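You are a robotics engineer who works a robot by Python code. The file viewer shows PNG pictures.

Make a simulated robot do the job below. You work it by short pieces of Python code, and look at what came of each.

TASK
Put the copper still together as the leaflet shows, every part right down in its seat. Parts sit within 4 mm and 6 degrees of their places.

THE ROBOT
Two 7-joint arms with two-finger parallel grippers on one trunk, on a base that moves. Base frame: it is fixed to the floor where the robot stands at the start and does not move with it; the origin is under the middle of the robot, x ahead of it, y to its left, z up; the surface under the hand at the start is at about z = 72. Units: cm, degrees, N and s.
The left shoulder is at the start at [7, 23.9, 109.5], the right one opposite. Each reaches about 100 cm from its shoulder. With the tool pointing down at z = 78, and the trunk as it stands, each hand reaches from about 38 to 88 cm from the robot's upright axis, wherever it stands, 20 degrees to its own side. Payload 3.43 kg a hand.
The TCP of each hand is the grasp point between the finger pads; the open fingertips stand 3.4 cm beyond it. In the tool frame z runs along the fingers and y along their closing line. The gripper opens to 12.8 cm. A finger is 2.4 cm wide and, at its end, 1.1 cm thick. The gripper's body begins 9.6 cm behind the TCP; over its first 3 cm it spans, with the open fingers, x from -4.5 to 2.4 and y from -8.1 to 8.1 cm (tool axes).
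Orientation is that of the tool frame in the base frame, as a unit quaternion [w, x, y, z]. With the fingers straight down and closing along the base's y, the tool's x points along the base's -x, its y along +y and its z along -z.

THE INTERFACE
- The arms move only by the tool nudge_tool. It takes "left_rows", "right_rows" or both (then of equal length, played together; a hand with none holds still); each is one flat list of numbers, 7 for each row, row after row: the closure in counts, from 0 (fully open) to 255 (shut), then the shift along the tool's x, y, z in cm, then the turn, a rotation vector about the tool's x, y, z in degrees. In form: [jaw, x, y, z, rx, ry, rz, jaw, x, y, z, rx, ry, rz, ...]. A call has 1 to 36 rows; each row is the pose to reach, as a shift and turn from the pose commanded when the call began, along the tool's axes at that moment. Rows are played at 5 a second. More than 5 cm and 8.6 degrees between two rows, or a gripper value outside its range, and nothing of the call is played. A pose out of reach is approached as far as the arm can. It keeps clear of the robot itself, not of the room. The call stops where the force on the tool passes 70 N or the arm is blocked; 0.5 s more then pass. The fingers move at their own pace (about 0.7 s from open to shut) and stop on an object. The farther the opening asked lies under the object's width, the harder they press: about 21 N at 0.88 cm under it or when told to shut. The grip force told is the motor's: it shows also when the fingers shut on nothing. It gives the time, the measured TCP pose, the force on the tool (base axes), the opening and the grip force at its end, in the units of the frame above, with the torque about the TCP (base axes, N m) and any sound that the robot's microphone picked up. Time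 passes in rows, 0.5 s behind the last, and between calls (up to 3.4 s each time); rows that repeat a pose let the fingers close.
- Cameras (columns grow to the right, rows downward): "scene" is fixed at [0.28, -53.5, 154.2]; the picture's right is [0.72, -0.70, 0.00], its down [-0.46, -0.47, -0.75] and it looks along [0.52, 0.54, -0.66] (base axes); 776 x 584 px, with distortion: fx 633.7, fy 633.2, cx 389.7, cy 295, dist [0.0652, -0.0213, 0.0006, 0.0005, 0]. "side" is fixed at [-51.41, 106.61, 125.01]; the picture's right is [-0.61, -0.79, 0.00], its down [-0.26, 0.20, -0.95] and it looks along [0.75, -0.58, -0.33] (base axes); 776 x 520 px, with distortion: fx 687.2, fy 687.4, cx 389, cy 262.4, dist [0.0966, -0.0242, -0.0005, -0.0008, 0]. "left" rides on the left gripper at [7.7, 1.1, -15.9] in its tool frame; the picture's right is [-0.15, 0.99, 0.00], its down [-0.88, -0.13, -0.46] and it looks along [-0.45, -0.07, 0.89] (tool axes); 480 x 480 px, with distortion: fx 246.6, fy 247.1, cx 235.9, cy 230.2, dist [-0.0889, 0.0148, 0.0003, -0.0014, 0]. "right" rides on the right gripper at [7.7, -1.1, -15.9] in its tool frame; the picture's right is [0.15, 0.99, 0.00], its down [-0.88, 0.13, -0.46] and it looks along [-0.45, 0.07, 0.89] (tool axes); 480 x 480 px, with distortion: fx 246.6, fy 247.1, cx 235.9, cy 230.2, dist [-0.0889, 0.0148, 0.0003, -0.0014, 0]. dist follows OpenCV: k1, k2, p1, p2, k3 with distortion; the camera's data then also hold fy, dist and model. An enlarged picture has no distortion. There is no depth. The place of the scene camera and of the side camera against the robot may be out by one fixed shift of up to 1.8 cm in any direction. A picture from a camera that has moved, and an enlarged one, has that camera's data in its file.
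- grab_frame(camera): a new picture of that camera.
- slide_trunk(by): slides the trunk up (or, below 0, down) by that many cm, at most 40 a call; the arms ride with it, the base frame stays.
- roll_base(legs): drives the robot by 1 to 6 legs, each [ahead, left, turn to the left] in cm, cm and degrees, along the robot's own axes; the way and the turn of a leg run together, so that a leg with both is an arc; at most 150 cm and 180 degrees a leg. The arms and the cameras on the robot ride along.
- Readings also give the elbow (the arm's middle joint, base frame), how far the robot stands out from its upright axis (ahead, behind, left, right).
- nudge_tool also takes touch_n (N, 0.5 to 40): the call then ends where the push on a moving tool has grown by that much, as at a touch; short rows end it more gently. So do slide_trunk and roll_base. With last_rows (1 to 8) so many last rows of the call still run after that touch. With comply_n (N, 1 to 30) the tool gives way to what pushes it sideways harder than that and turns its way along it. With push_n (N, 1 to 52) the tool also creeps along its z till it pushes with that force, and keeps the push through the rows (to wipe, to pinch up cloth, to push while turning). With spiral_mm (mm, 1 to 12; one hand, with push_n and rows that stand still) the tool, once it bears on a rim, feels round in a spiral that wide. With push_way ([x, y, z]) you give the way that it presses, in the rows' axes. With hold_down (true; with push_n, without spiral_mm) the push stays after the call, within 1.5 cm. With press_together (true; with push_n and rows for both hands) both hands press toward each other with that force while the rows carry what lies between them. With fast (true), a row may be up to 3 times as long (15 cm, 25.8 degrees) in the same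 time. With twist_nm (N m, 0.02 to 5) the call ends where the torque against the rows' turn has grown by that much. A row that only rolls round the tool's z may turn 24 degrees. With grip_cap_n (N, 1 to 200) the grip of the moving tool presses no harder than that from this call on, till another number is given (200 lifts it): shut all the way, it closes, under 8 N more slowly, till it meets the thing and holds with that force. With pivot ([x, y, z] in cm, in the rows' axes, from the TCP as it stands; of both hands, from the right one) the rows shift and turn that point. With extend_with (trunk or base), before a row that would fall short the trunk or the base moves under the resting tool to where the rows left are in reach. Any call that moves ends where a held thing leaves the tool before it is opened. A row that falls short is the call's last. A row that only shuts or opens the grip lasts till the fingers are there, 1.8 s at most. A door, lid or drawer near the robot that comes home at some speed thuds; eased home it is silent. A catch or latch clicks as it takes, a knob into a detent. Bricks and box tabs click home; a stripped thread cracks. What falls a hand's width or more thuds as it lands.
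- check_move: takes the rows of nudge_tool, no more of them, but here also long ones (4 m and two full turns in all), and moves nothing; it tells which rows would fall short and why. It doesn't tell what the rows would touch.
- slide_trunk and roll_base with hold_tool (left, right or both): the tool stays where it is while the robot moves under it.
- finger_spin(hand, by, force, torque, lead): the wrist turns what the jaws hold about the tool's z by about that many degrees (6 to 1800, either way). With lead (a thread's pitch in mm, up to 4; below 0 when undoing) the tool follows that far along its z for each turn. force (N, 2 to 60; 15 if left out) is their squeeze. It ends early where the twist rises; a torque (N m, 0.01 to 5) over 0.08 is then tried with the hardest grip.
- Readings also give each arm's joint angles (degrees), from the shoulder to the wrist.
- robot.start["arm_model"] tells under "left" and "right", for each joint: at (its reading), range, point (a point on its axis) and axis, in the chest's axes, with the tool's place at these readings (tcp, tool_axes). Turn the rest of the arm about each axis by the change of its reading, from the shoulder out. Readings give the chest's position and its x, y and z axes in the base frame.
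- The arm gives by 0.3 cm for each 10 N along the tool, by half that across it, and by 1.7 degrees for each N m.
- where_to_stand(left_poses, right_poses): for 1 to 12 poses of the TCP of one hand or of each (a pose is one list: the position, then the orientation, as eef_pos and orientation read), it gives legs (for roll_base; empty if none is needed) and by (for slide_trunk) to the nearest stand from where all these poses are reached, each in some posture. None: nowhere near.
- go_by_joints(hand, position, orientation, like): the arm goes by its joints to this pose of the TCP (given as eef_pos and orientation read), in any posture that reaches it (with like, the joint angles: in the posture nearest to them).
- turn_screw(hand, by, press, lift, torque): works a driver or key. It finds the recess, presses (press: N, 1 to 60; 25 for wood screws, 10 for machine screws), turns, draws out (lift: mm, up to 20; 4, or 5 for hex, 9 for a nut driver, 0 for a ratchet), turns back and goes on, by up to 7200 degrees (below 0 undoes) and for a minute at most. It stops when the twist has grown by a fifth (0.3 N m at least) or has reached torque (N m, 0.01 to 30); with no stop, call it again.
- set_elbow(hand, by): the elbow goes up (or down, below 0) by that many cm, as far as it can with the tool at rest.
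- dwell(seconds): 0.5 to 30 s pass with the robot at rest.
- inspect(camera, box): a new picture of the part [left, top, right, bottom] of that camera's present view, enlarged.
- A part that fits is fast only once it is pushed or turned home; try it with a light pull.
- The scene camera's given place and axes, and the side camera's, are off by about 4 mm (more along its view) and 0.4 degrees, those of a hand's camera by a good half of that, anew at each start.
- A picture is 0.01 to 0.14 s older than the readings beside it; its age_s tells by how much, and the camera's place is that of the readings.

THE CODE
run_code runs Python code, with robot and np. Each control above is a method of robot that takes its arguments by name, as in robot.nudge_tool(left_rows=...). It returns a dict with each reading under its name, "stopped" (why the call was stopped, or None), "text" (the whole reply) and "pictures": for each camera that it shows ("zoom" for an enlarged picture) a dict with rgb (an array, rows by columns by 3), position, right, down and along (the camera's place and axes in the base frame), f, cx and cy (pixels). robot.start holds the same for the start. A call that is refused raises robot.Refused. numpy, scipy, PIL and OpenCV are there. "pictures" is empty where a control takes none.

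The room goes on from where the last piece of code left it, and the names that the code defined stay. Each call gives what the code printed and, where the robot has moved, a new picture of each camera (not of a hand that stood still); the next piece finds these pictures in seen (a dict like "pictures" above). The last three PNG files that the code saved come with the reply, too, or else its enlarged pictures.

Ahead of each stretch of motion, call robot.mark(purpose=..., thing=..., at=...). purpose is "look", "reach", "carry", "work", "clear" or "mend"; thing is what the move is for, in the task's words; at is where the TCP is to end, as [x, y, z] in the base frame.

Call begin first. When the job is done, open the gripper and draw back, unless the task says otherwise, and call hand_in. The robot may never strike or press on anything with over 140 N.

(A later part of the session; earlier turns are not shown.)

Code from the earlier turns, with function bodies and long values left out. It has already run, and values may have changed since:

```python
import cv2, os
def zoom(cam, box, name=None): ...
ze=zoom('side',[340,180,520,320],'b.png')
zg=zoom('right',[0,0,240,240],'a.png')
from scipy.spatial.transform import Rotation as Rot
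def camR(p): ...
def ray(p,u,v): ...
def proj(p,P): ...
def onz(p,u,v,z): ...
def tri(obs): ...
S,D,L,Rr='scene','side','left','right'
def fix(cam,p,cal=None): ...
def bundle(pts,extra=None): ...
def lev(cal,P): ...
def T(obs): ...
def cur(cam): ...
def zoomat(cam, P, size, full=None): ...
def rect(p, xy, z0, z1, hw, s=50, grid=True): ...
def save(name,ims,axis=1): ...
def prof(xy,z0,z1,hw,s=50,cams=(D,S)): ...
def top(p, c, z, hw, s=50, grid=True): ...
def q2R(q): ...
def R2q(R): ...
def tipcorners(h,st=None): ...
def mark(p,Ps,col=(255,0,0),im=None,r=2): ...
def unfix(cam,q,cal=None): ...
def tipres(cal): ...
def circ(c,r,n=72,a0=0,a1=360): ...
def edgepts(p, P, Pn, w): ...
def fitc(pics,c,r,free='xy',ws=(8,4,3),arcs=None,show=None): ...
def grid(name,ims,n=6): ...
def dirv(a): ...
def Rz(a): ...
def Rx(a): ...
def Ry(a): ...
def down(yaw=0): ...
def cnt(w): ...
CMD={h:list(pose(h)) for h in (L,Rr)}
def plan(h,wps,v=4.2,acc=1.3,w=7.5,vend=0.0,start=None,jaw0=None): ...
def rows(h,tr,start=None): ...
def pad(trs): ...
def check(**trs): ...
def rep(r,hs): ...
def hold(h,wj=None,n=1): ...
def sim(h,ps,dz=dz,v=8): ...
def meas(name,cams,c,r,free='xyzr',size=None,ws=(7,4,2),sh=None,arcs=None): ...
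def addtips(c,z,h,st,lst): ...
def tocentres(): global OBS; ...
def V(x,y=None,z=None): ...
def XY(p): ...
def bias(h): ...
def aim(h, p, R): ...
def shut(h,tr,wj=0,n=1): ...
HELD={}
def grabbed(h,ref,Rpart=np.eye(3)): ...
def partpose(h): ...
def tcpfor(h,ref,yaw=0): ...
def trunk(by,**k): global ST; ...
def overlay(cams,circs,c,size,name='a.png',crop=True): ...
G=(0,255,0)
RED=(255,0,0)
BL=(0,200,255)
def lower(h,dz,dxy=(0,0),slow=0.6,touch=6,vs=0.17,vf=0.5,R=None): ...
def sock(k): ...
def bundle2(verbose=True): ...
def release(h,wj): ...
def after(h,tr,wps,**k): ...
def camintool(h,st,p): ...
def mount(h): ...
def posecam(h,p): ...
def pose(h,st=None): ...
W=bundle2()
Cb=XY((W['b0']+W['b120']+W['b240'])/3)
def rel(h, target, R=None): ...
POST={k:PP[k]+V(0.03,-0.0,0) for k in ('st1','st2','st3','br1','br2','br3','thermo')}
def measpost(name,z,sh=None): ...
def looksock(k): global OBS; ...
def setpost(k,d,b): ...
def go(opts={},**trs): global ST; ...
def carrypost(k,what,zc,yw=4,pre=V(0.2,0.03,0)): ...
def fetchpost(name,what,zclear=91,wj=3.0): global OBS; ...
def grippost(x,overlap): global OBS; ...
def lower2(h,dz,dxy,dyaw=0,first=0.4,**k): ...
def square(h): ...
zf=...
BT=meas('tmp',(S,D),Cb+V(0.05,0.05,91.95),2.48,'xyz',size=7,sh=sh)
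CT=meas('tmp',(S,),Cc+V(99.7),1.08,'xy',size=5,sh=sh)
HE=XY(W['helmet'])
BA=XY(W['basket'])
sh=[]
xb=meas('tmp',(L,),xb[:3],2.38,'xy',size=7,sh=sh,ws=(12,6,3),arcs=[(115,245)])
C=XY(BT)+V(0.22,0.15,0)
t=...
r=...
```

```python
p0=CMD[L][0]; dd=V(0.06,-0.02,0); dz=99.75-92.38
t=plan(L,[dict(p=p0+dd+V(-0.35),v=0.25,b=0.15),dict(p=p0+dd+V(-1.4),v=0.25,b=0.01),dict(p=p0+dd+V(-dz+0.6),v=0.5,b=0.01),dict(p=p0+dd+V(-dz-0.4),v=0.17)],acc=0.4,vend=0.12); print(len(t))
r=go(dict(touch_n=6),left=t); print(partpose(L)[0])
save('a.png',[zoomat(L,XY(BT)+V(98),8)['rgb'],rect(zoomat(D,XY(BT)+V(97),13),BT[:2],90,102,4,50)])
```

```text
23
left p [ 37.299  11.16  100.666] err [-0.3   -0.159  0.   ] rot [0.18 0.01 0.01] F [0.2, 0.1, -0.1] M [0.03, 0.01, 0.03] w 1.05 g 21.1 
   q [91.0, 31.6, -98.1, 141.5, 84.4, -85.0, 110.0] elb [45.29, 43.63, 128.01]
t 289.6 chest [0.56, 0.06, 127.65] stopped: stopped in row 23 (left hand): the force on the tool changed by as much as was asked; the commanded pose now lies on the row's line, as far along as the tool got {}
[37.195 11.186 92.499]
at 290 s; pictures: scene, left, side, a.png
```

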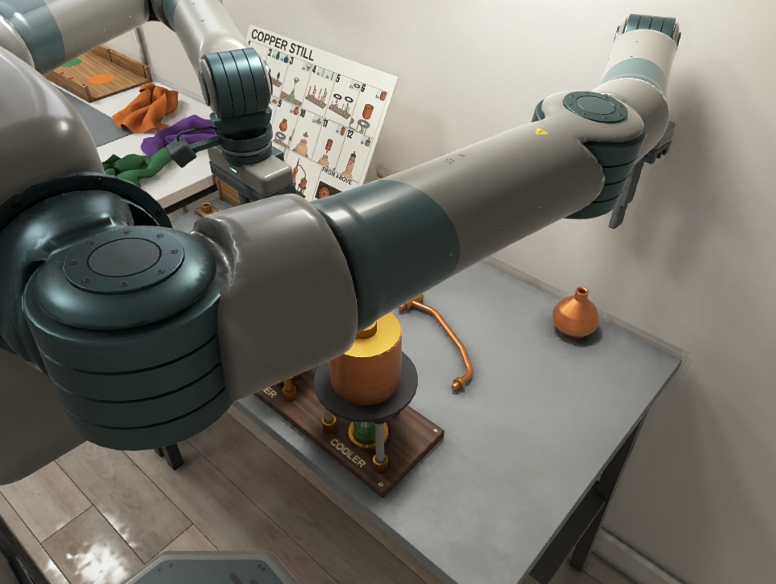

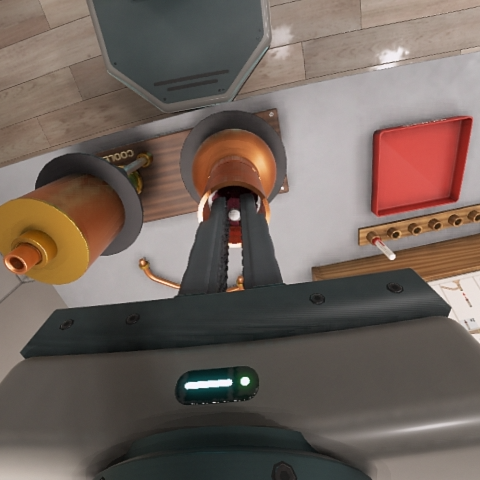

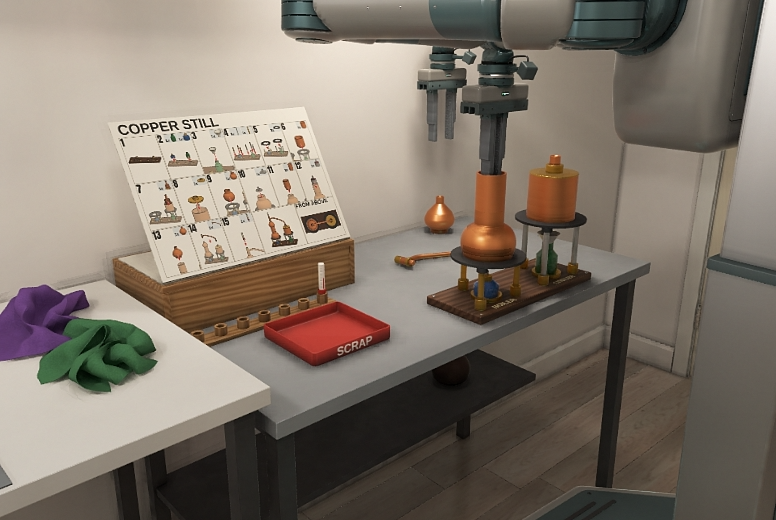

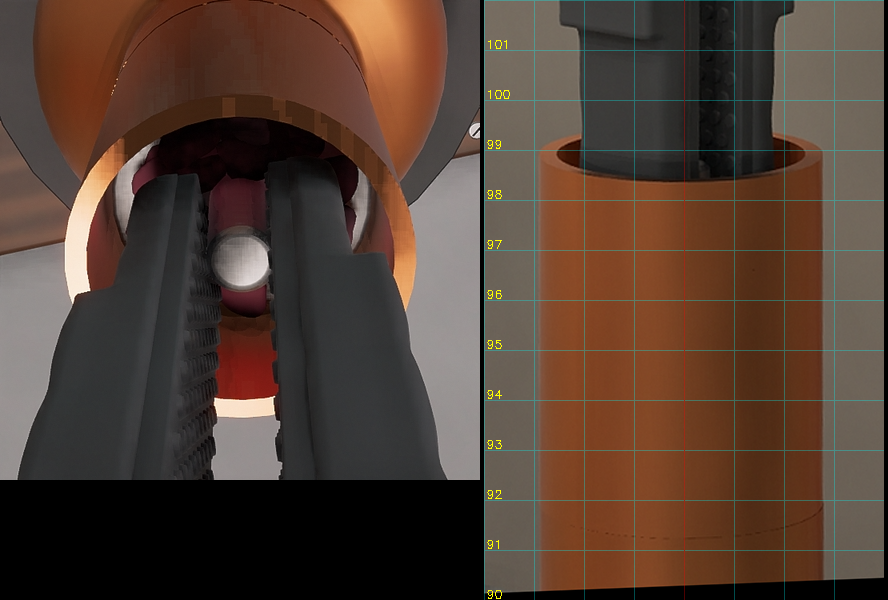

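```python
TH=XY(POST['thermo'])
print(meas('tmp',(S,),W['helmet'],1.09,'xy',size=5)[:2]-HE[:2]); OBS=[]
p0=CMD[L][0]
t=after(L,release(L,1.8),[dict(p=p0+V(2.5),v=1.2,b=0.01),dict(p=p0+V(0,0,6),b=2.5),dict(p=TH+V(0.2,0.15,99.8),R=down(4),j=3.0)])
if 'every row' in check(left=t)['text']:
    robot.mark(purpose='reach',thing='thermometer',at=list(TH+V(99.8)))
    r=go(left=t)
    save('a.png',[rect(zoomat(D,HE+V(77),13),HE[:2],71,83,5,55),rect(zoomat(D,XY(BT)+V(97),8),BT[:2],95,101,4,60)])
    robot.mark(purpose='reach',thing='helmet',at=list(HE+V(83.6)))
    r=trunk(-14); sh=[]
    xh=meas('tmp',(Rr,),W['helmet'],1.08,'xy',size=5,sh=sh,ws=(22,10,4))
    xt=meas('tmp',(L,),TH+V(80.8),0.61,'xy',size=4,sh=sh,ws=(25,10,4)); OBS=[]; grid('c.png',sh)
```

```text
tmp ('scene',) [ 82.44  -17.048  81.825   1.09 ] 0.25
[ 0.009 -0.026]
15 rows: every row is in reach
left p [57.193 37.155 99.591] err [-0.247 -0.116 -0.209] rot [ 0.12  0.06 -0.12] F [-0.1, -0.1, -0.3] M [-0.02, 0.0, -0.02] w 2.97 g 0.0 
   q [91.2, 59.6, -97.7, 106.7, 88.4, -83.4, 50.9] elb [31.47, 59.16, 127.68]
t 293.2 chest [0.61, 0.22, 127.45] stopped: None {}
left p [57.161 37.063 85.864] err [-0.279 -0.207  0.064] rot [ 0.16 -0.04 -0.15] F [-0.3, -0.7, -0.2] M [0.01, -0.02, 0.01] w 2.97 g 0.0 
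   q [92.1, 59.5, -98.7, 106.7, 88.5, -83.0, 51.0] elb [31.65, 59.38, 113.68]
right p [ 82.252 -16.735  86.847] err [-0.279  0.286  0.347] rot [-0.27  0.06  0.06] F [0.5, 0.1, -0.2] M [0.0, -0.01, 0.01] w 4.69 g 0.1 
   q [86.8, 9.1, -85.7, 33.2, -95.0, 89.3, -156.2] elb [49.87, -27.45, 111.14]
t 295.5 chest [0.48, 0.15, 113.33] stopped: None {}
tmp ('right',) [ 82.346 -17.159  81.825   1.08 ] 1.69
tmp ('left',) [57.257 37.089 80.8    0.61 ] 0.64
at 296 s; pictures: scene, right, left, side, a.png, c.png
```

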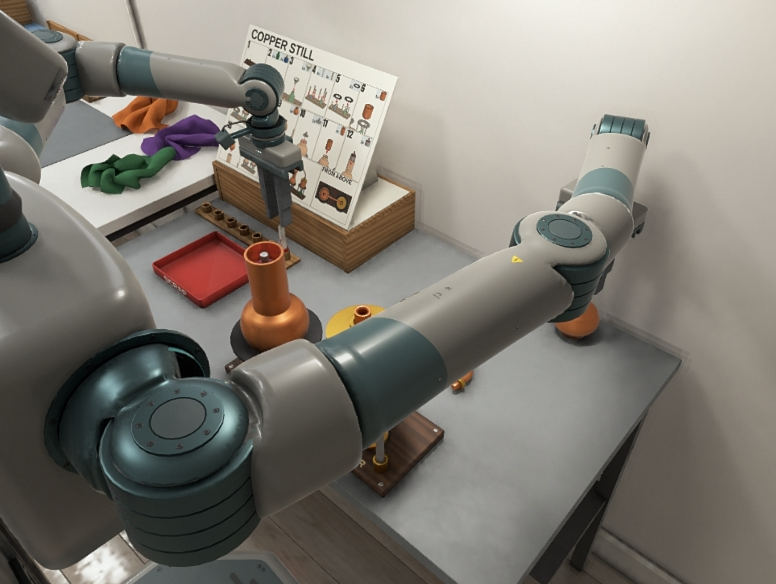

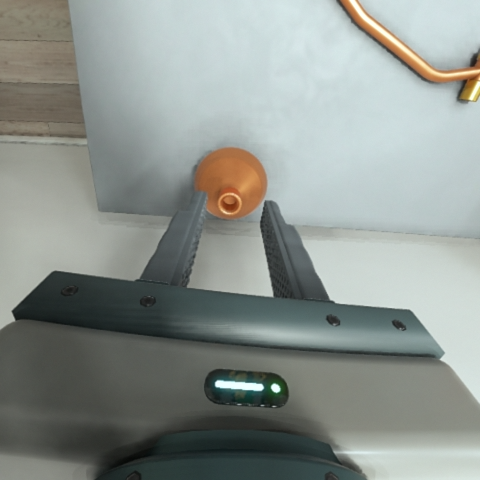

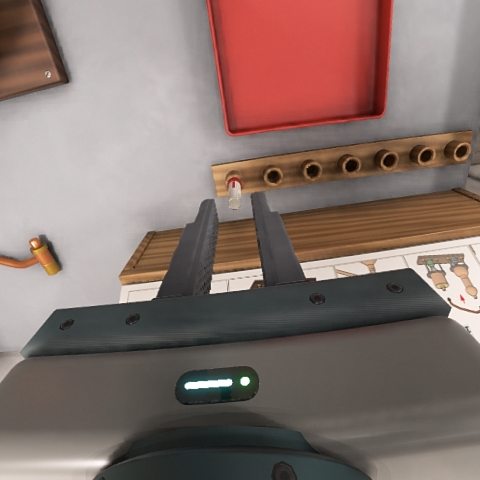

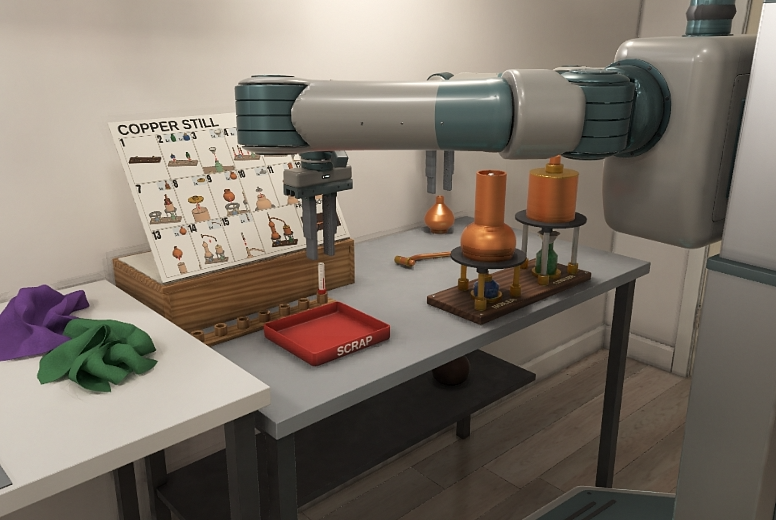

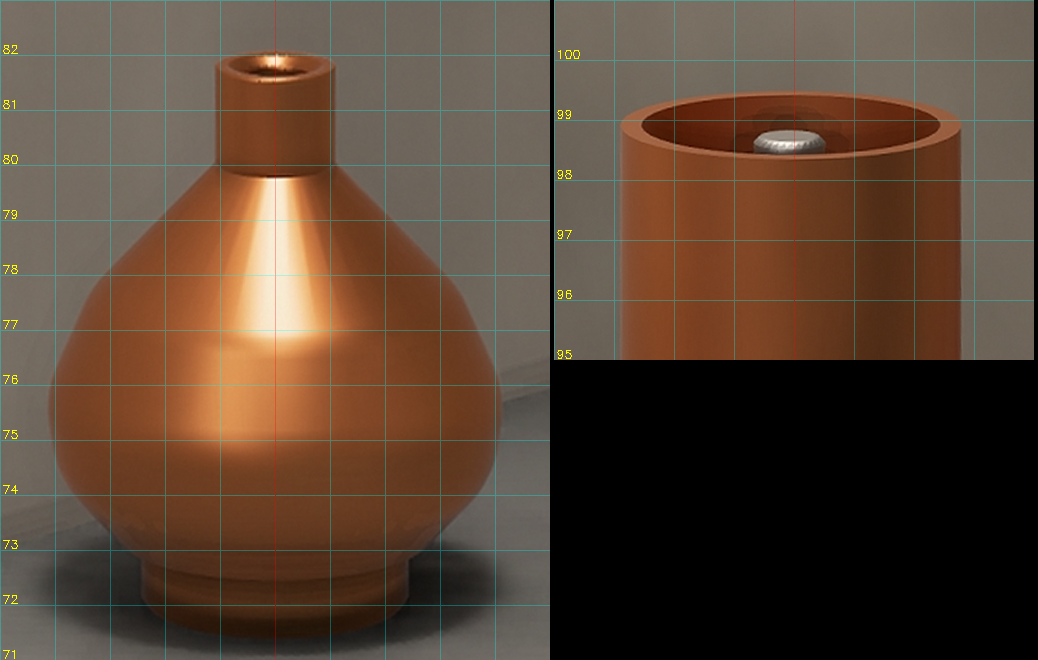

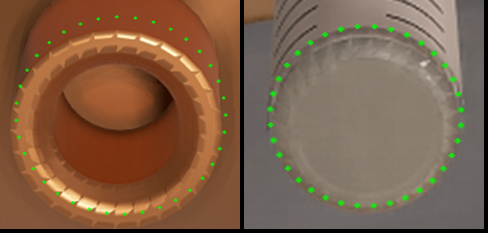

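```python
sh=[]
CTOP=meas('tmp',(S,D),XY(BT)+V(0.05,0.03,98.93),2.48,'xyz',size=7,sh=sh); CT=meas('tmp',(S,),CT[:3],1.08,'xy',size=5,sh=sh)
xh=meas('tmp',(Rr,),V(82.52,-17.21,81.8),1.08,'xy',size=5,sh=sh,ws=(8,5,3))
tl=plan(L,[dict(rel(L,XY(xt)+V(80.9-3.6+3.4),down(4)),v=1.8)],acc=0.6)
tr=plan(Rr,[dict(rel(Rr,XY(xh)+V(83.65),down(0)),v=1.5)],acc=0.6)
tt=pad({L:tl+[tl[-1]],Rr:tr})
if 'every row' in check(**tt)['text']:
    r=go(dict(grip_cap_n=14),left=shut(L,tt[L]),right=shut(Rr,tt[Rr]))
    xh=meas('tmp',(Rr,),XY(pose(Rr)[0])+V(81.8),1.08,'xy',size=5,sh=sh,ws=(14,7,3))
    xt=meas('tmp',(L,),XY(pose(L)[0])+V(80.8),0.61,'xy',size=4,sh=sh,ws=(25,10,4)); OBS=[]
    save('a.png',[zoomat(Rr,XY(xh)+V(79),11)['rgb'],rect(zoomat(D,TH+V(77),10),TH[:2],72,82,2.5,48)])
grid('c.png',sh)
```

```text
tmp ('scene', 'side') [37.264 11.221 98.933  2.48 ] 0.26
tmp ('scene',) [38.522 -8.601 99.7    1.08 ] 0.35
tmp ('right',) [ 82.539 -17.183  81.8     1.08 ] 0.54
7 rows: every row is in reach
left p [57.291 37.061 80.484] err [-0.245 -0.236 -0.152] rot [0.2  0.08 0.1 ] F [-0.1, 0.1, 0.9] M [-0.02, -0.02, -0.02] w 1.09 g 13.7 
   q [86.7, 58.6, -99.6, 104.8, 84.9, -78.4, 51.0] elb [32.24, 58.9, 111.41]
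right p [ 82.654 -17.185  83.514] err [-0.164  0.285  0.211] rot [-0.21 -0.04  0.2 ] F [0.7, -0.4, 3.1] M [0.05, -0.03, -0.01] w 2.17 g 12.4 
   q [84.5, 7.9, -86.1, 29.5, -95.4, 86.5, -158.6] elb [49.52, -26.57, 109.77]
t 298.9 chest [0.48, 0.16, 113.33] stopped: None {}
tmp ('right',) [ 82.559 -17.195  81.8     1.08 ] 0.78
tmp ('left',) [57.301 37.025 80.8    0.61 ] 1.62
at 299 s; pictures: scene, right, left, side, a.png, c.png
```

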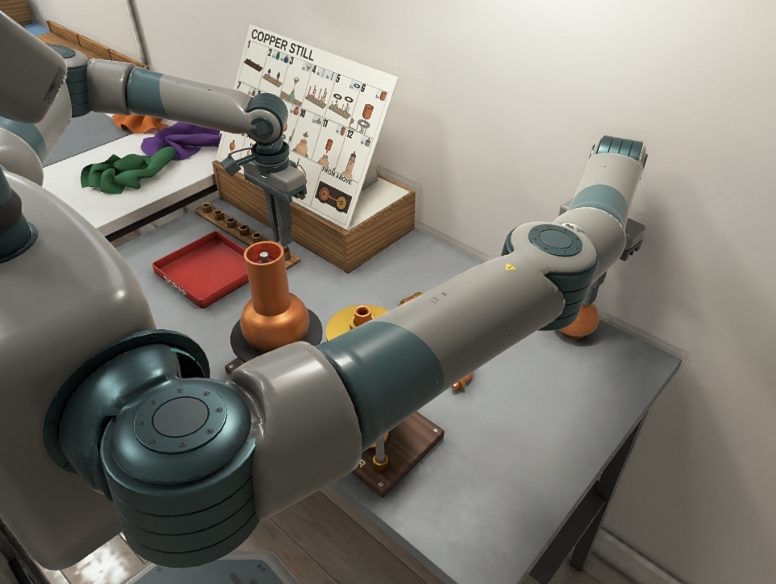

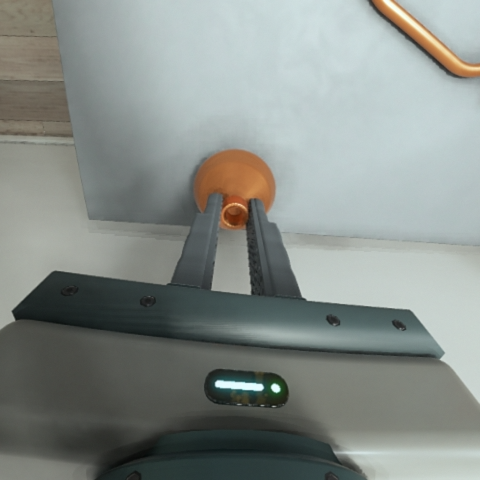

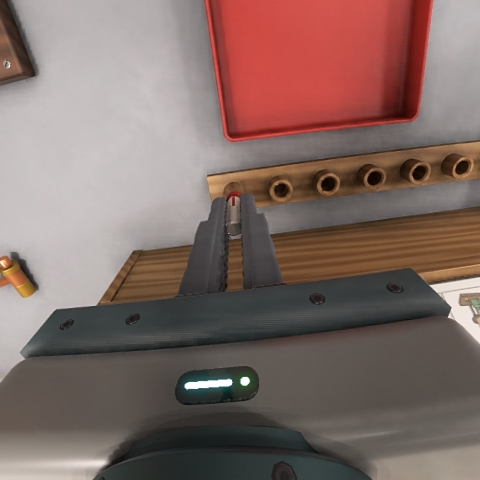

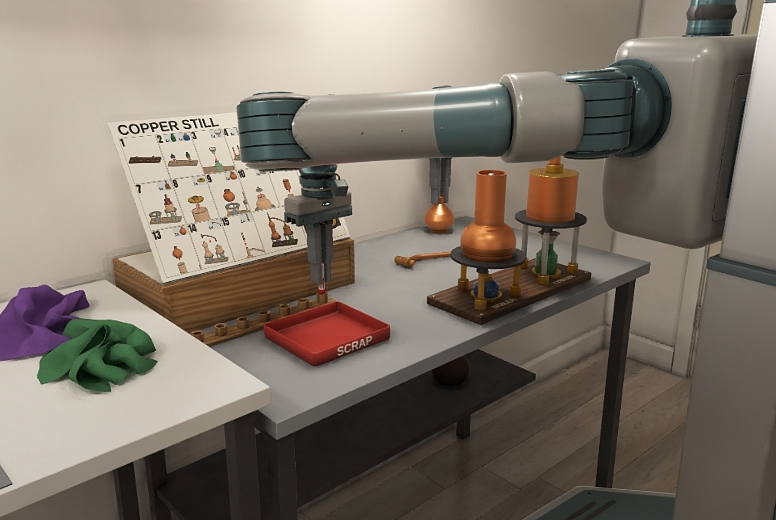

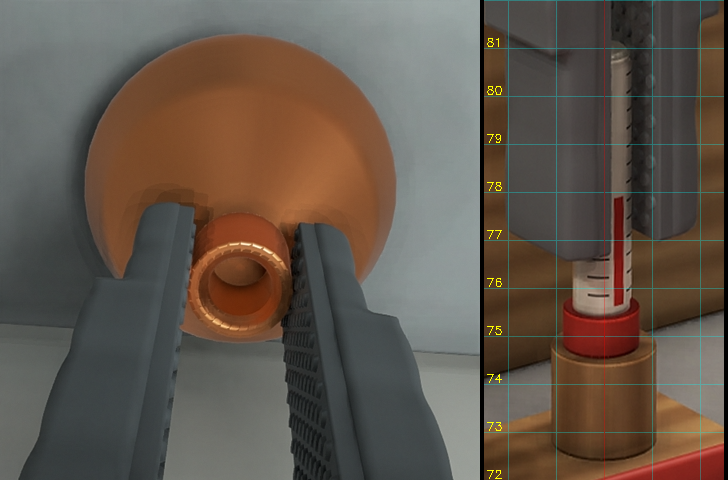

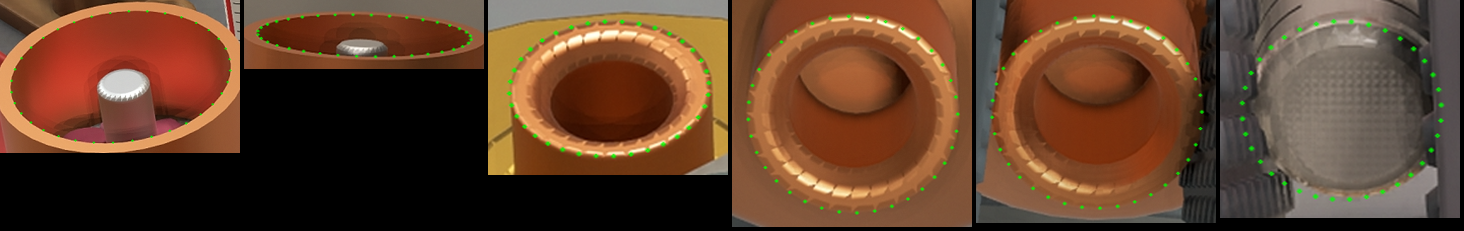

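```python
grabbed(Rr,XY(xh)+V(72.03)); square(Rr); grabbed(L,XY(xt)+V(74.75)); square(L)
C=XY(CTOP)+V(0.25,-0.1,0)
robot.mark(purpose='carry',thing='helmet',at=list(tcpfor(Rr,C+V(97.8),0)['p']))
r=trunk(22)
t=plan(Rr,[dict(tcpfor(Rr,V(54,6,102),0),b=14),dict(tcpfor(Rr,C+V(102.2),0),b=2),dict(tcpfor(Rr,C+V(99.9),0),v=2)],v=3.8,acc=1.0)
print(np.array([p+R@HELD[Rr][0] for p,R,j in t]))
if r['stopped'] is None and 'every row' in check(right=t)['text']:
    r=go(dict(grip_cap_n=200),right=t); b,Rp=partpose(Rr); print(b); sh=[]
    xh=meas('tmp',(Rr,),b+Rp[:,2]*9.77,1.08,'xy',size=5,sh=sh,ws=(14,7,3))
    x=meas('tmp',(Rr,),Cb+V(82.78),7.34,'xy',size=18,sh=sh,ws=(10,5,3),arcs=[(90,270)]); print('ring off',x[:2]-Cb[:2])
    x=meas('tmp',(Rr,),CT[:3],1.08,'xy',size=5,sh=sh,ws=(14,7,3)); print('coil off',x[:2]-CT[:2]); OBS=[]; grid('c.png',sh)
    p=zoomat(Rr,XY(BT)+V(0,0,101),12); im=mark(p,circ(CTOP[:3],2.83,40),G,r=1); im=mark(p,circ(b+Rp[:,2]*3.6,4.12,40),RED,im,1)
    save('a.png',[im,rect(zoomat(D,XY(BT)+V(103),14),CTOP[:2],97,110,5,60)])
```

```text
held [ 0.114 -0.022 11.484]
tilt about y at the grip -0.1
held [-0.019 -0.041  5.734]
tilt about y at the grip 0.12
left p [ 57.345  37.224 102.312] err [-0.191 -0.072 -0.324] rot [0.23 0.24 0.06] F [0.5, 0.0, 0.5] M [0.0, -0.03, 0.01] w 1.09 g 13.7 
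   q [85.8, 58.6, -99.3, 104.8, 84.4, -78.1, 51.1] elb [31.95, 58.57, 133.83]
right p [ 82.727 -17.192 105.185] err [-0.091  0.278 -0.118] rot [-0.29  0.17  0.26] F [0.3, 0.6, -1.4] M [0.02, 0.03, 0.01] w 2.17 g 11.9 
   q [83.4, 7.6, -83.3, 28.9, -98.2, 86.9, -159.0] elb [49.99, -26.4, 131.69]
t 302.1 chest [0.75, 0.19, 135.89] stopped: None {}
[[ 82.374 -17.137  93.917]
 [ 81.349 -16.302  94.209]
 [ 79.64  -14.909  94.695]
 [ 77.248 -12.958  95.377]
 [ 74.517 -10.73   96.155]
 [ 71.785  -8.503  96.933]
 [ 69.053  -6.275  97.711]
 [ 66.321  -4.047  98.49 ]
 [ 63.589  -1.82   99.268]
 [ 60.858   0.408 100.046]
 [ 58.068   2.542 100.765]
 [ 55.129   4.436 101.331]
 [ 52.04    6.088 101.742]
 [ 48.801   7.498 102.   ]
 [ 45.412   8.668 102.104]
 [ 41.973   9.736 102.146]
 [ 39.104  10.627 102.165]
 [ 37.785  11.037 101.42 ]
 [ 37.517  11.12  100.349]
 [ 37.514  11.121  99.9  ]]
20 rows: every row is in reach
right p [ 37.47   11.34  111.455] err [-0.159  0.219  0.071] rot [-0.08  0.1   0.1 ] F [0.9, 1.1, -1.4] M [0.02, 0.0, 0.0] w 2.14 g 20.1 
   q [82.8, -1.0, -85.0, 117.2, -94.2, 97.8, -62.5] elb [49.46, -19.99, 131.18]
t 307.4 chest [0.57, 0.3, 135.97] stopped: None {}
[37.335 11.323 99.971]
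tmp ('right',) [ 37.387  11.382 109.741   1.08 ] 1.06
tmp ('right',) [37.271 11.111 82.78   7.34 ] 0.5
ring off [ 0.104 -0.041]
tmp ('right',) [38.573 -8.537 99.7    1.08 ] 1.17
coil off [0.052 0.064]
at 307 s; pictures: scene, right, left, side, c.png, a.png
```

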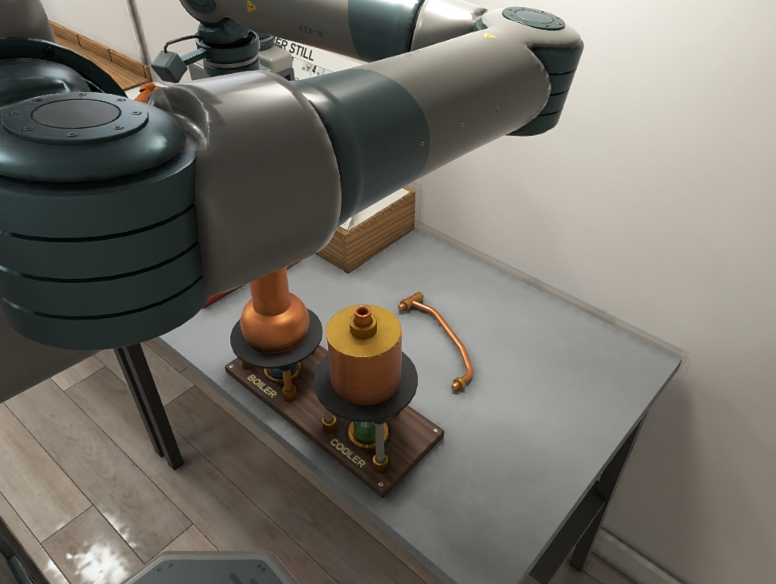

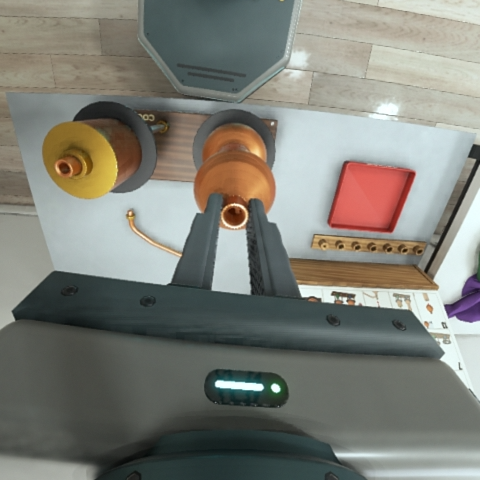

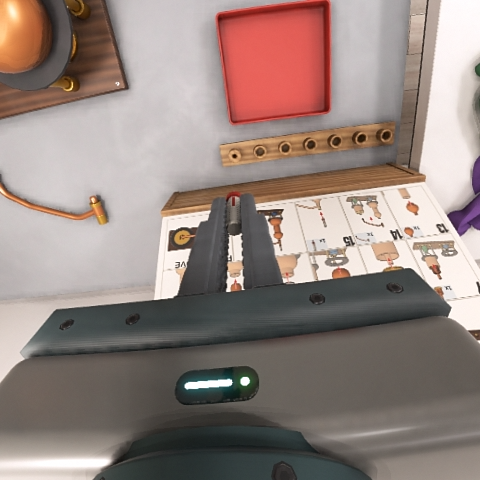

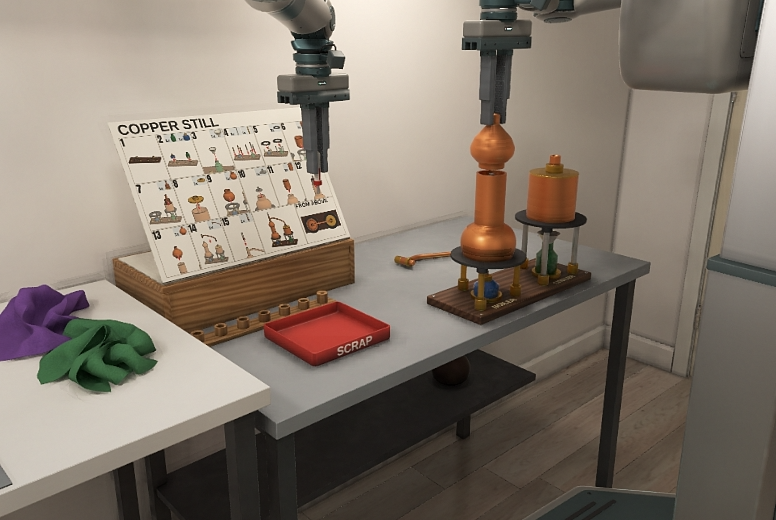

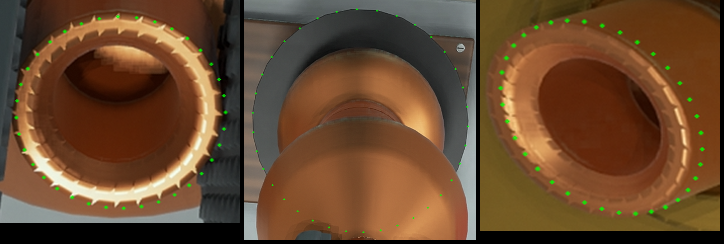

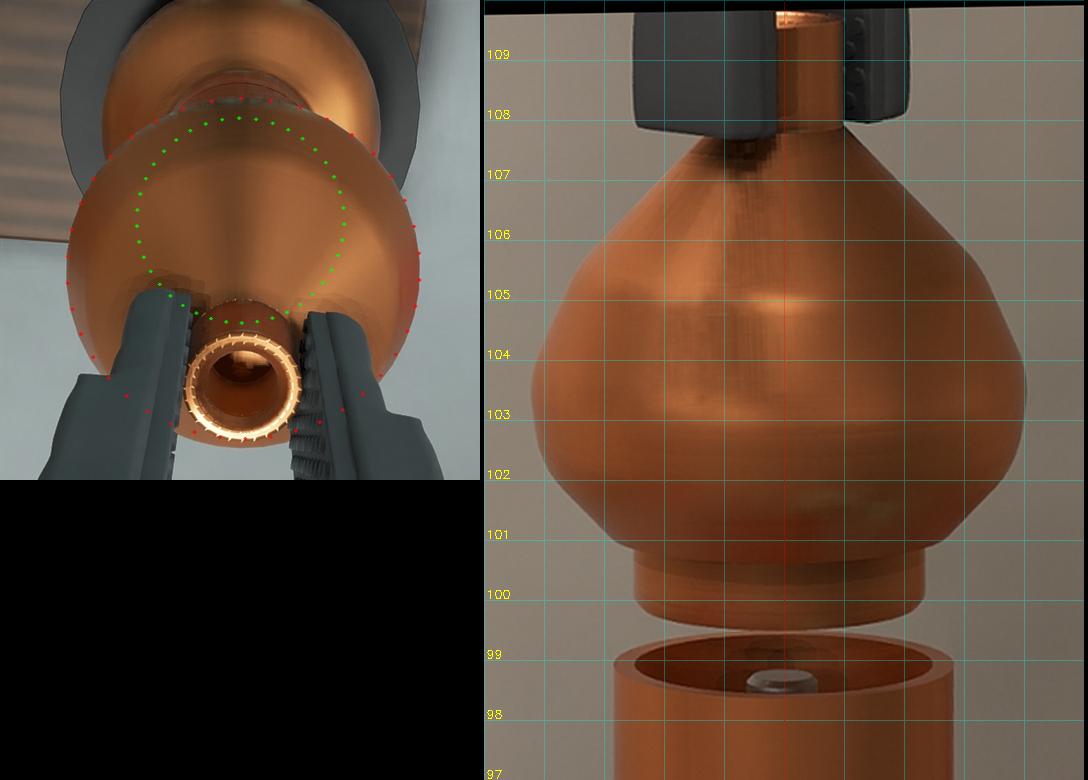

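```python
r=lower(Rr,2.12+0.3,(0.03,-0.14),touch=8)
save('a.png',rect(zoomat(D,XY(BT)+V(102),15),CTOP[:2],96,109,5,60))
```

```text
right p [ 37.374  10.971 109.26 ] err [-0.284 -0.01   0.296] rot [0.04 0.15 0.16] F [0.0, 0.4, 3.4] M [0.0, -0.07, -0.01] w 2.14 g 21.0 
   q [81.1, -0.4, -87.1, 117.5, -96.9, 96.7, -62.9] elb [49.18, -20.15, 129.27]
t 309.5 chest [0.55, 0.3, 135.98] stopped: None {}
part at [37.229 10.978 97.777]
at 310 s; pictures: scene, right, side, a.png
```

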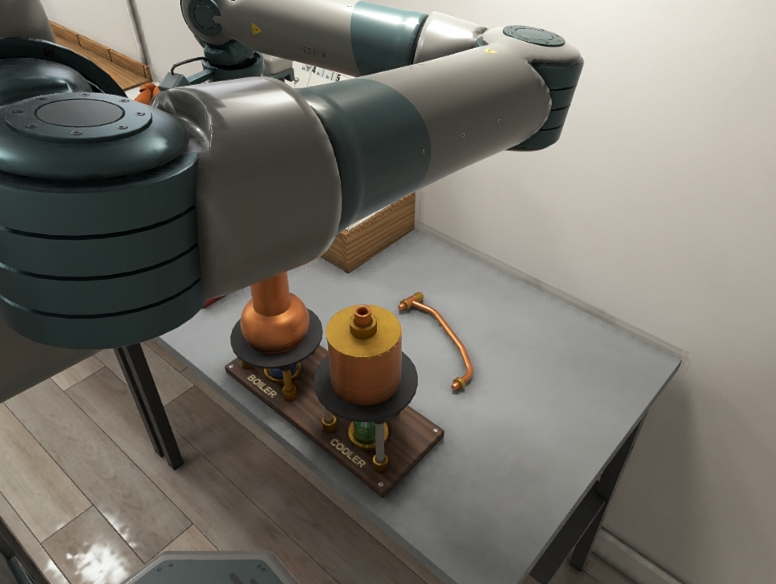

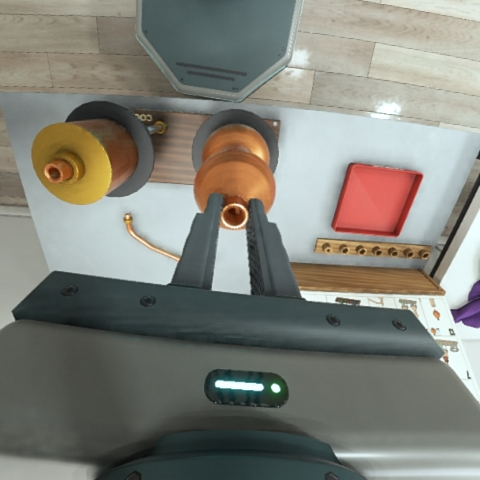

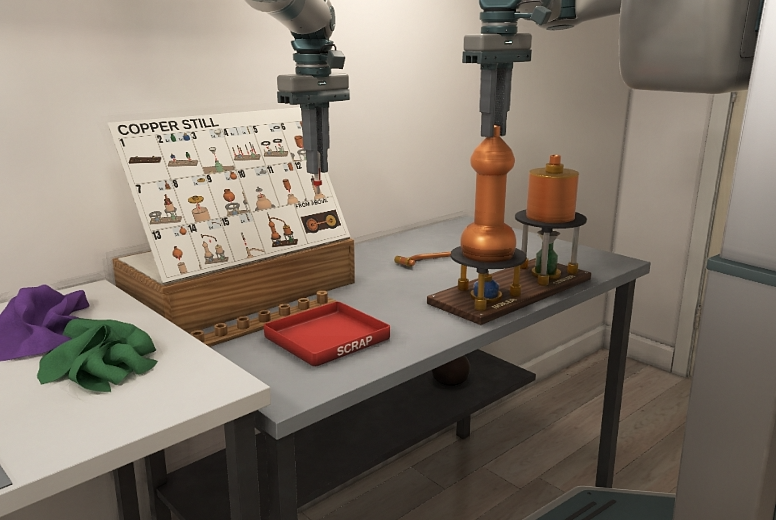

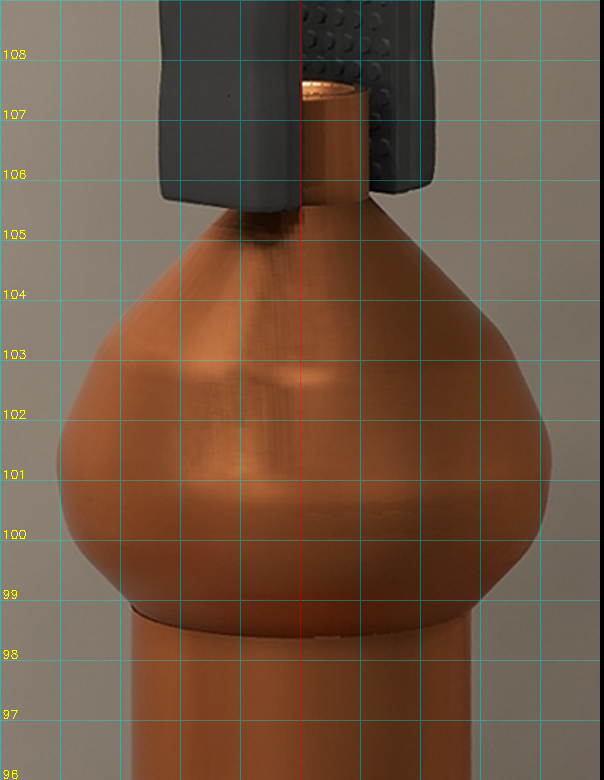

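```python
pS=zoomat(S,[62,-1,73],26); pL=zoomat(L,[63,2,73],24)
save('a.png',[top(pS,[62,-1.5],73.03,12,36),top(pL,[62,-1.5],73.03,12,36)])
eS1=zoomat(S,[65,8.6,73],9); eS2=zoomat(S,[57.5,-11.6,73],9); eD1=zoomat(D,[65,8.6,73],9); eL1=zoomat(L,[65.5,8.6,73],9)
save('b.png',[eS1['rgb'],eS2['rgb']]); save('c.png',[eD1['rgb'],eL1['rgb']])
```

```text
at 310 s; pictures: a.png, b.png, c.png
```

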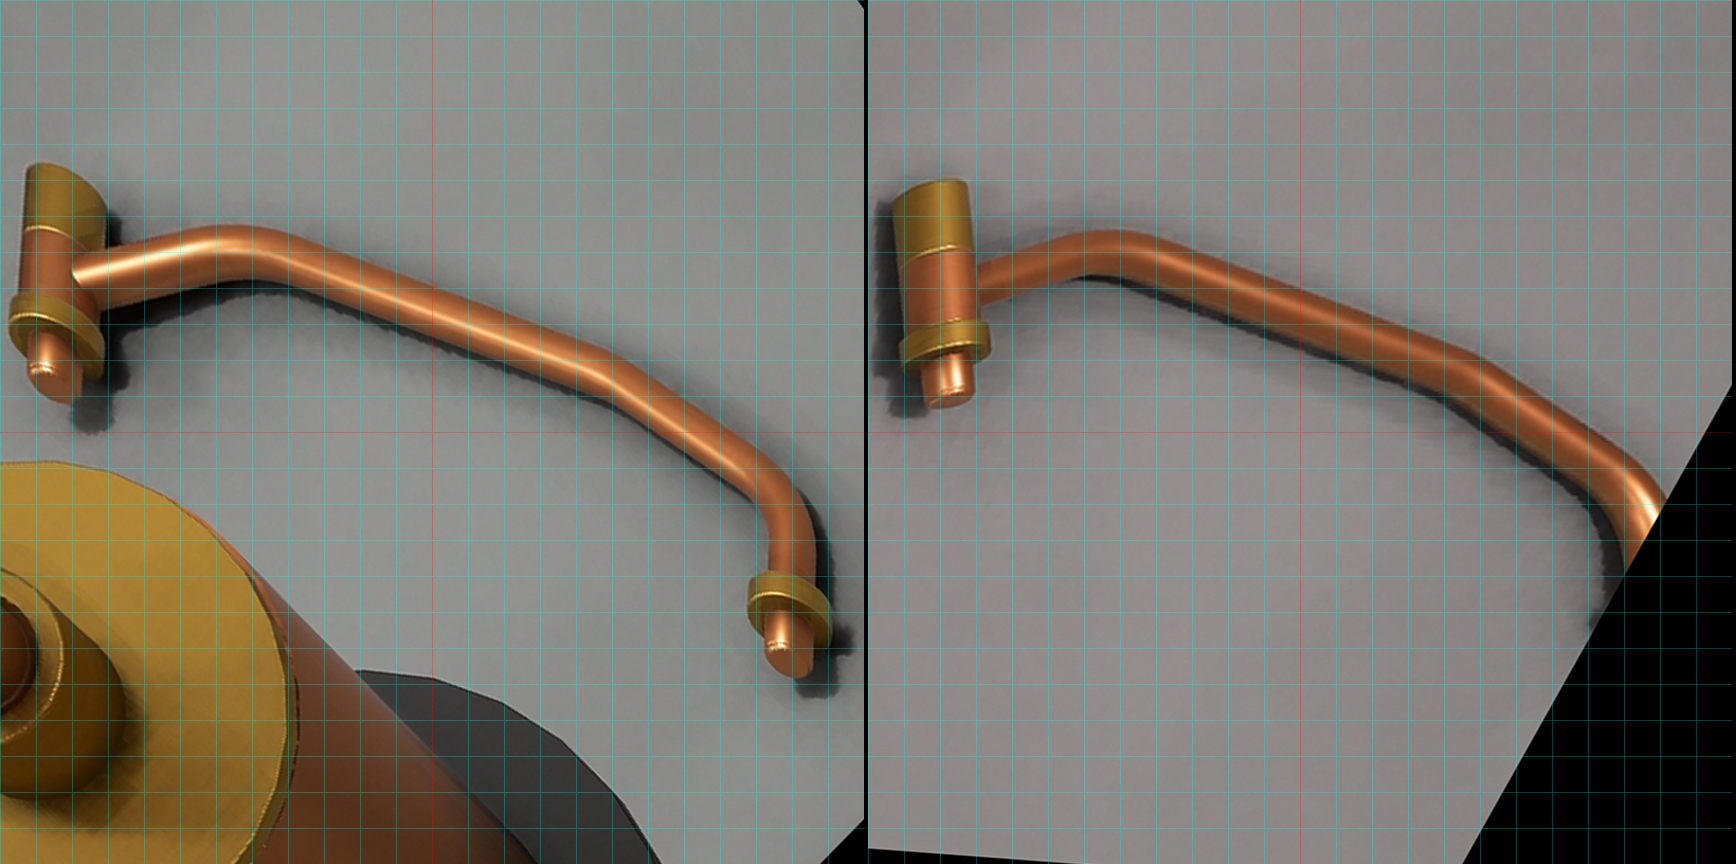

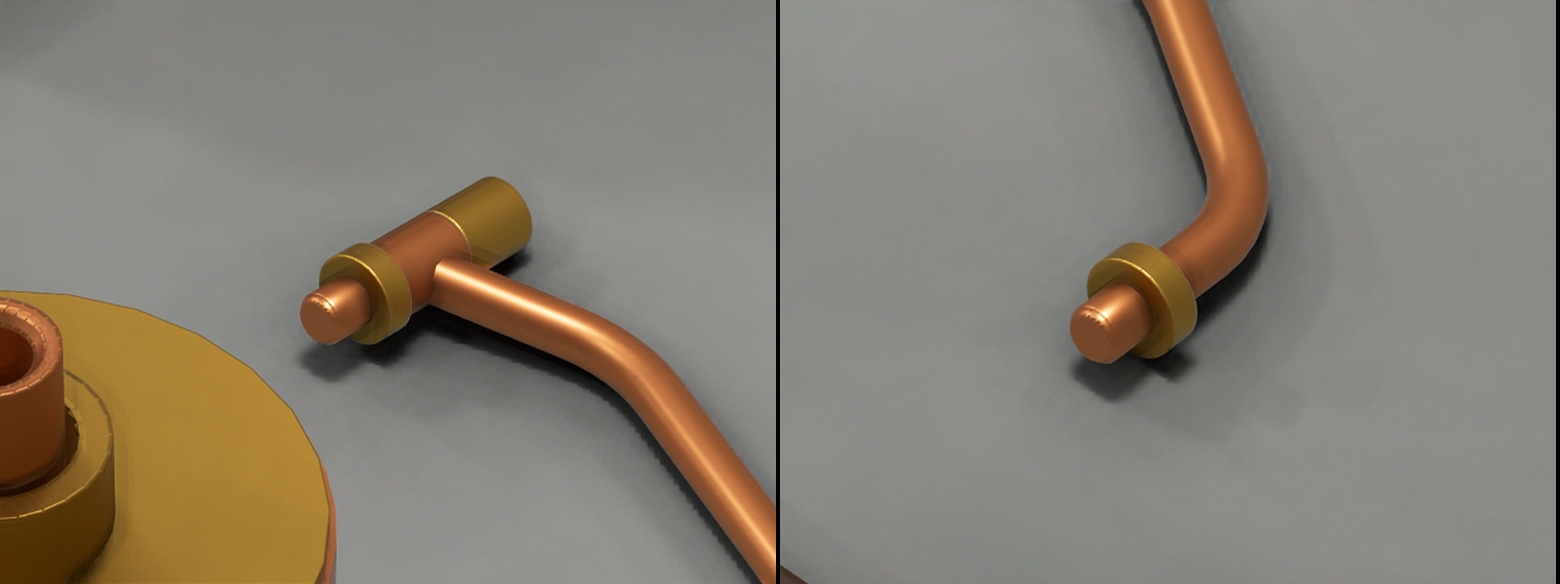

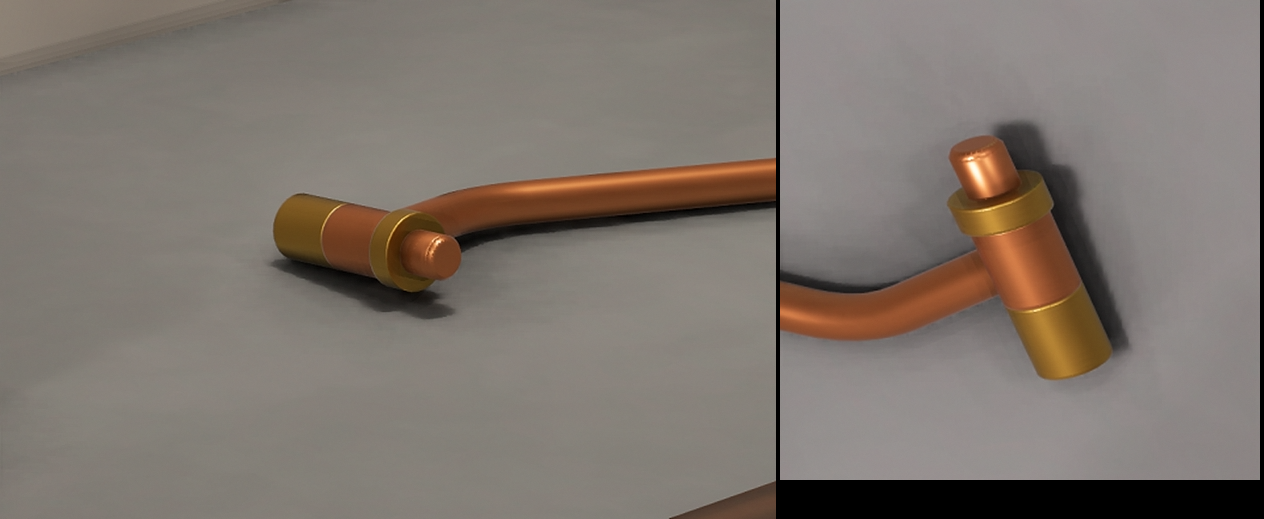

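```python
print('T tip',tri([(eS1,319,322),(eD1,443,258),(eL1,195,147)]))
print('C tip',tri([(eS2,312,338),(fix(D,zf),305,205),(fix(D,ze),636,277)]))
# pipe model: origin at the T collar's underside, z up, y from the cooler end to the T
PM=dict(T=V(0,0,0),C=V(0,-19.94,-7.8))
def cyls():
    c=PM['C']; Z=lambda a,z: a+V(z); O=V(0)
    return [(Z(O,-1.15),Z(O,-0.5),0.6),(Z(O,0.05),Z(O,0.55),1.07),(Z(O,2.8),Z(O,4.5),0.9),(Z(c,-1.15),Z(c,-0.5),0.6),(Z(c,0.05),Z(c,0.55),1.07),(Z(c,1.2),Z(c,2.0),0.6)]
def circs():
    c=PM['C']; return [(V(-1.2),0.6,-1),(V(0),1.07,0),(V(0.6),1.07,0),(V(4.7),0.9,1),(V(2.7),0.9,0),(c+V(-1.2),0.6,-1),(c,1.07,0),(c+V(0.6),1.07,0)]
def drawpipe(p,o,R,im=None,col=G):
    im=p['rgb'].copy() if im is None else im
    for c,r,s in circs(): im=mark(p,o+circ(c,r,20)@R.T,col,im,1)
    return im
Tt=tri([(eS1,319,322),(eD1,443,258),(eL1,195,147)])[0]; Ct=tri([(eS2,312,338),(fix(D,zf),305,205),(fix(D,ze),636,277)])[0]
print(np.linalg.norm(Tt-Ct),np.linalg.norm(PM['C']))
def pipepose(Tt,Ct,up):
    Rr_,_=Rot.align_vectors([Tt-Ct,up],[-PM['C'],V(0,0,1)],weights=[100,1]); R=Rr_.as_matrix(); return (Tt+Ct)/2-R@(PM['C']/2+V(-1.3)),R
oP,RP=pipepose(Tt,Ct,V(1,0.02,-0.04)); print(oP,RP)
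save('a.png',[drawpipe(eS1,oP,RP)[100:450,200:650],drawpipe(eS2,oP,RP)[100:450,200:650]]); save('b.png',[drawpipe(eD1,oP,RP)[100:450,200:650],drawpipe(eL1,oP,RP)])
GP=V(66.03,0.3,75.62); RG=down(-110.6)
Rfin=Rz(3.65)@RP.T@RG; pfin=V(37.25,11.2,107.5)+Rz(3.65)@RP.T@(GP-oP); print(pfin,Rfin)
sh20=V(20,0,0)
t=plan(Rr,[dict(p=CMD[Rr][0]+V(5),b=2),dict(p=V(58,5,108),b=8),dict(p=GP+V(10),R=RG,b=4),dict(p=GP,b=0.1),dict(p=V(66,1,118),b=0.1),dict(p=pfin+V(5)+sh20,R=Rfin,b=2),dict(p=pfin+sh20,b=0.1),dict(p=pfin+sh20+V(-6,0,0))],v=6,w=10)
check(right=t)
check(left=plan(L,[dict(p=V(57,30,124)),dict(p=V(57.2,11.2,123)),dict(p=V(57.2,11.2,117))]))
```

```text
T tip (array([62.849,  8.594, 73.549]), array([0.032, 0.053, 0.05 ]))
Traceback (most recent call last):
  File "code98", line 3, in <module>
    print('C tip',tri([(eS2,312,338),(fix(D,zf),305,205),(fix(D,ze),636,277)]))
                                      ~~~^^^^^^
  File "code9", line 6, in fix
    c=(cal or CAL)[cam]; R=camR(p)
                           ~~~~^^^
  File "code8", line 6, in camR
    R=np.array([p['right'],p['down'],p['along']],float);
                ~^^^^^^^^^
IndexError: invalid index to scalar variable.
at 310 s; pictures: none, as the robot has not moved
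```

```python
print('C tip',tri([(eS2,312,338),(fix(D,ze),636,277)]), tri([(eS2,312,338),(fix(Rr,zg),317,260)]))
Tt=tri([(eS1,319,322),(eD1,443,258),(eL1,195,147)])[0]; Ct=tri([(eS2,312,338),(fix(D,ze),636,277)])[0]
PM=dict(T=V(0,0,0),C=V(0,-19.94,-7.8))
def cyls():
    c=PM['C']; Z=lambda a,z: a+V(z); O=V(0)
    return [(Z(O,-1.1),Z(O,-0.6),0.6),(Z(O,0.05),Z(O,0.55),1.07),(Z(O,2.8),Z(O,4.5),0.9),(Z(c,-1.1),Z(c,-0.6),0.6),(Z(c,0.05),Z(c,0.55),1.07)]
def circs():
    c=PM['C']; return [(V(-1.2),0.6,-1),(V(0),1.07,0),(V(0.6),1.07,0),(V(4.7),0.9,1),(V(2.7),0.9,0),(c+V(-1.2),0.6,-1),(c,1.07,0),(c+V(0.6),1.07,0)]
def drawpipe(p,o,R,im=None,col=G):
    im=p['rgb'].copy() if im is None else im
    for c,r,s in circs(): im=mark(p,o+circ(c,r,20)@R.T,col,im,1)
    return im
print(np.linalg.norm(Tt-Ct),np.linalg.norm(PM['C']))
def pipepose(Tt,Ct,up):
    Rr_,_=Rot.align_vectors([(Tt-Ct)/np.linalg.norm(Tt-Ct),up],[-PM['C']/np.linalg.norm(PM['C']),V(0,0,1)],weights=[1000,1]); R=Rr_.as_matrix(); return (Tt+Ct)/2-R@(PM['C']/2+V(-1.3)),R
top_=tri([(eS1,504,207),(eD1,297,227),(eL1,1076-780,362)]); print('T top',top_)
up=top_[0]-Tt; print(np.linalg.norm(up)); up/=np.linalg.norm(up); print(up)
oP,RP=pipepose(Tt,Ct,up); print(oP,RP)
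save('a.png',[cv2.resize(i,None,fx=1.6,fy=1.6) for i in (drawpipe(eS1,oP,RP)[100:450,200:650],drawpipe(eS2,oP,RP)[100:450,200:650])]); save('b.png',[cv2.resize(i,None,fx=1.6,fy=1.6) for i in (drawpipe(eD1,oP,RP)[100:450,200:650],drawpipe(eL1,oP,RP))])
```

```text
C tip (array([ 55.562, -11.474,  73.263]), array([0.102, 0.102])) (array([ 55.507, -11.561,  73.251]), array([0.054, 0.054]))
21.35178896808819 21.411296084076742
T top (array([68.754,  8.769, 72.95 ]), array([0.108, 0.049, 0.067]))
5.937437556192572
[ 0.994  0.029 -0.101]
[64.152  8.658 73.418] [[-0.102 -0.023  0.995]
 [ 0.051  0.998  0.028]
 [-0.993  0.054 -0.101]]
at 310 s; pictures: a.png, b.png
```

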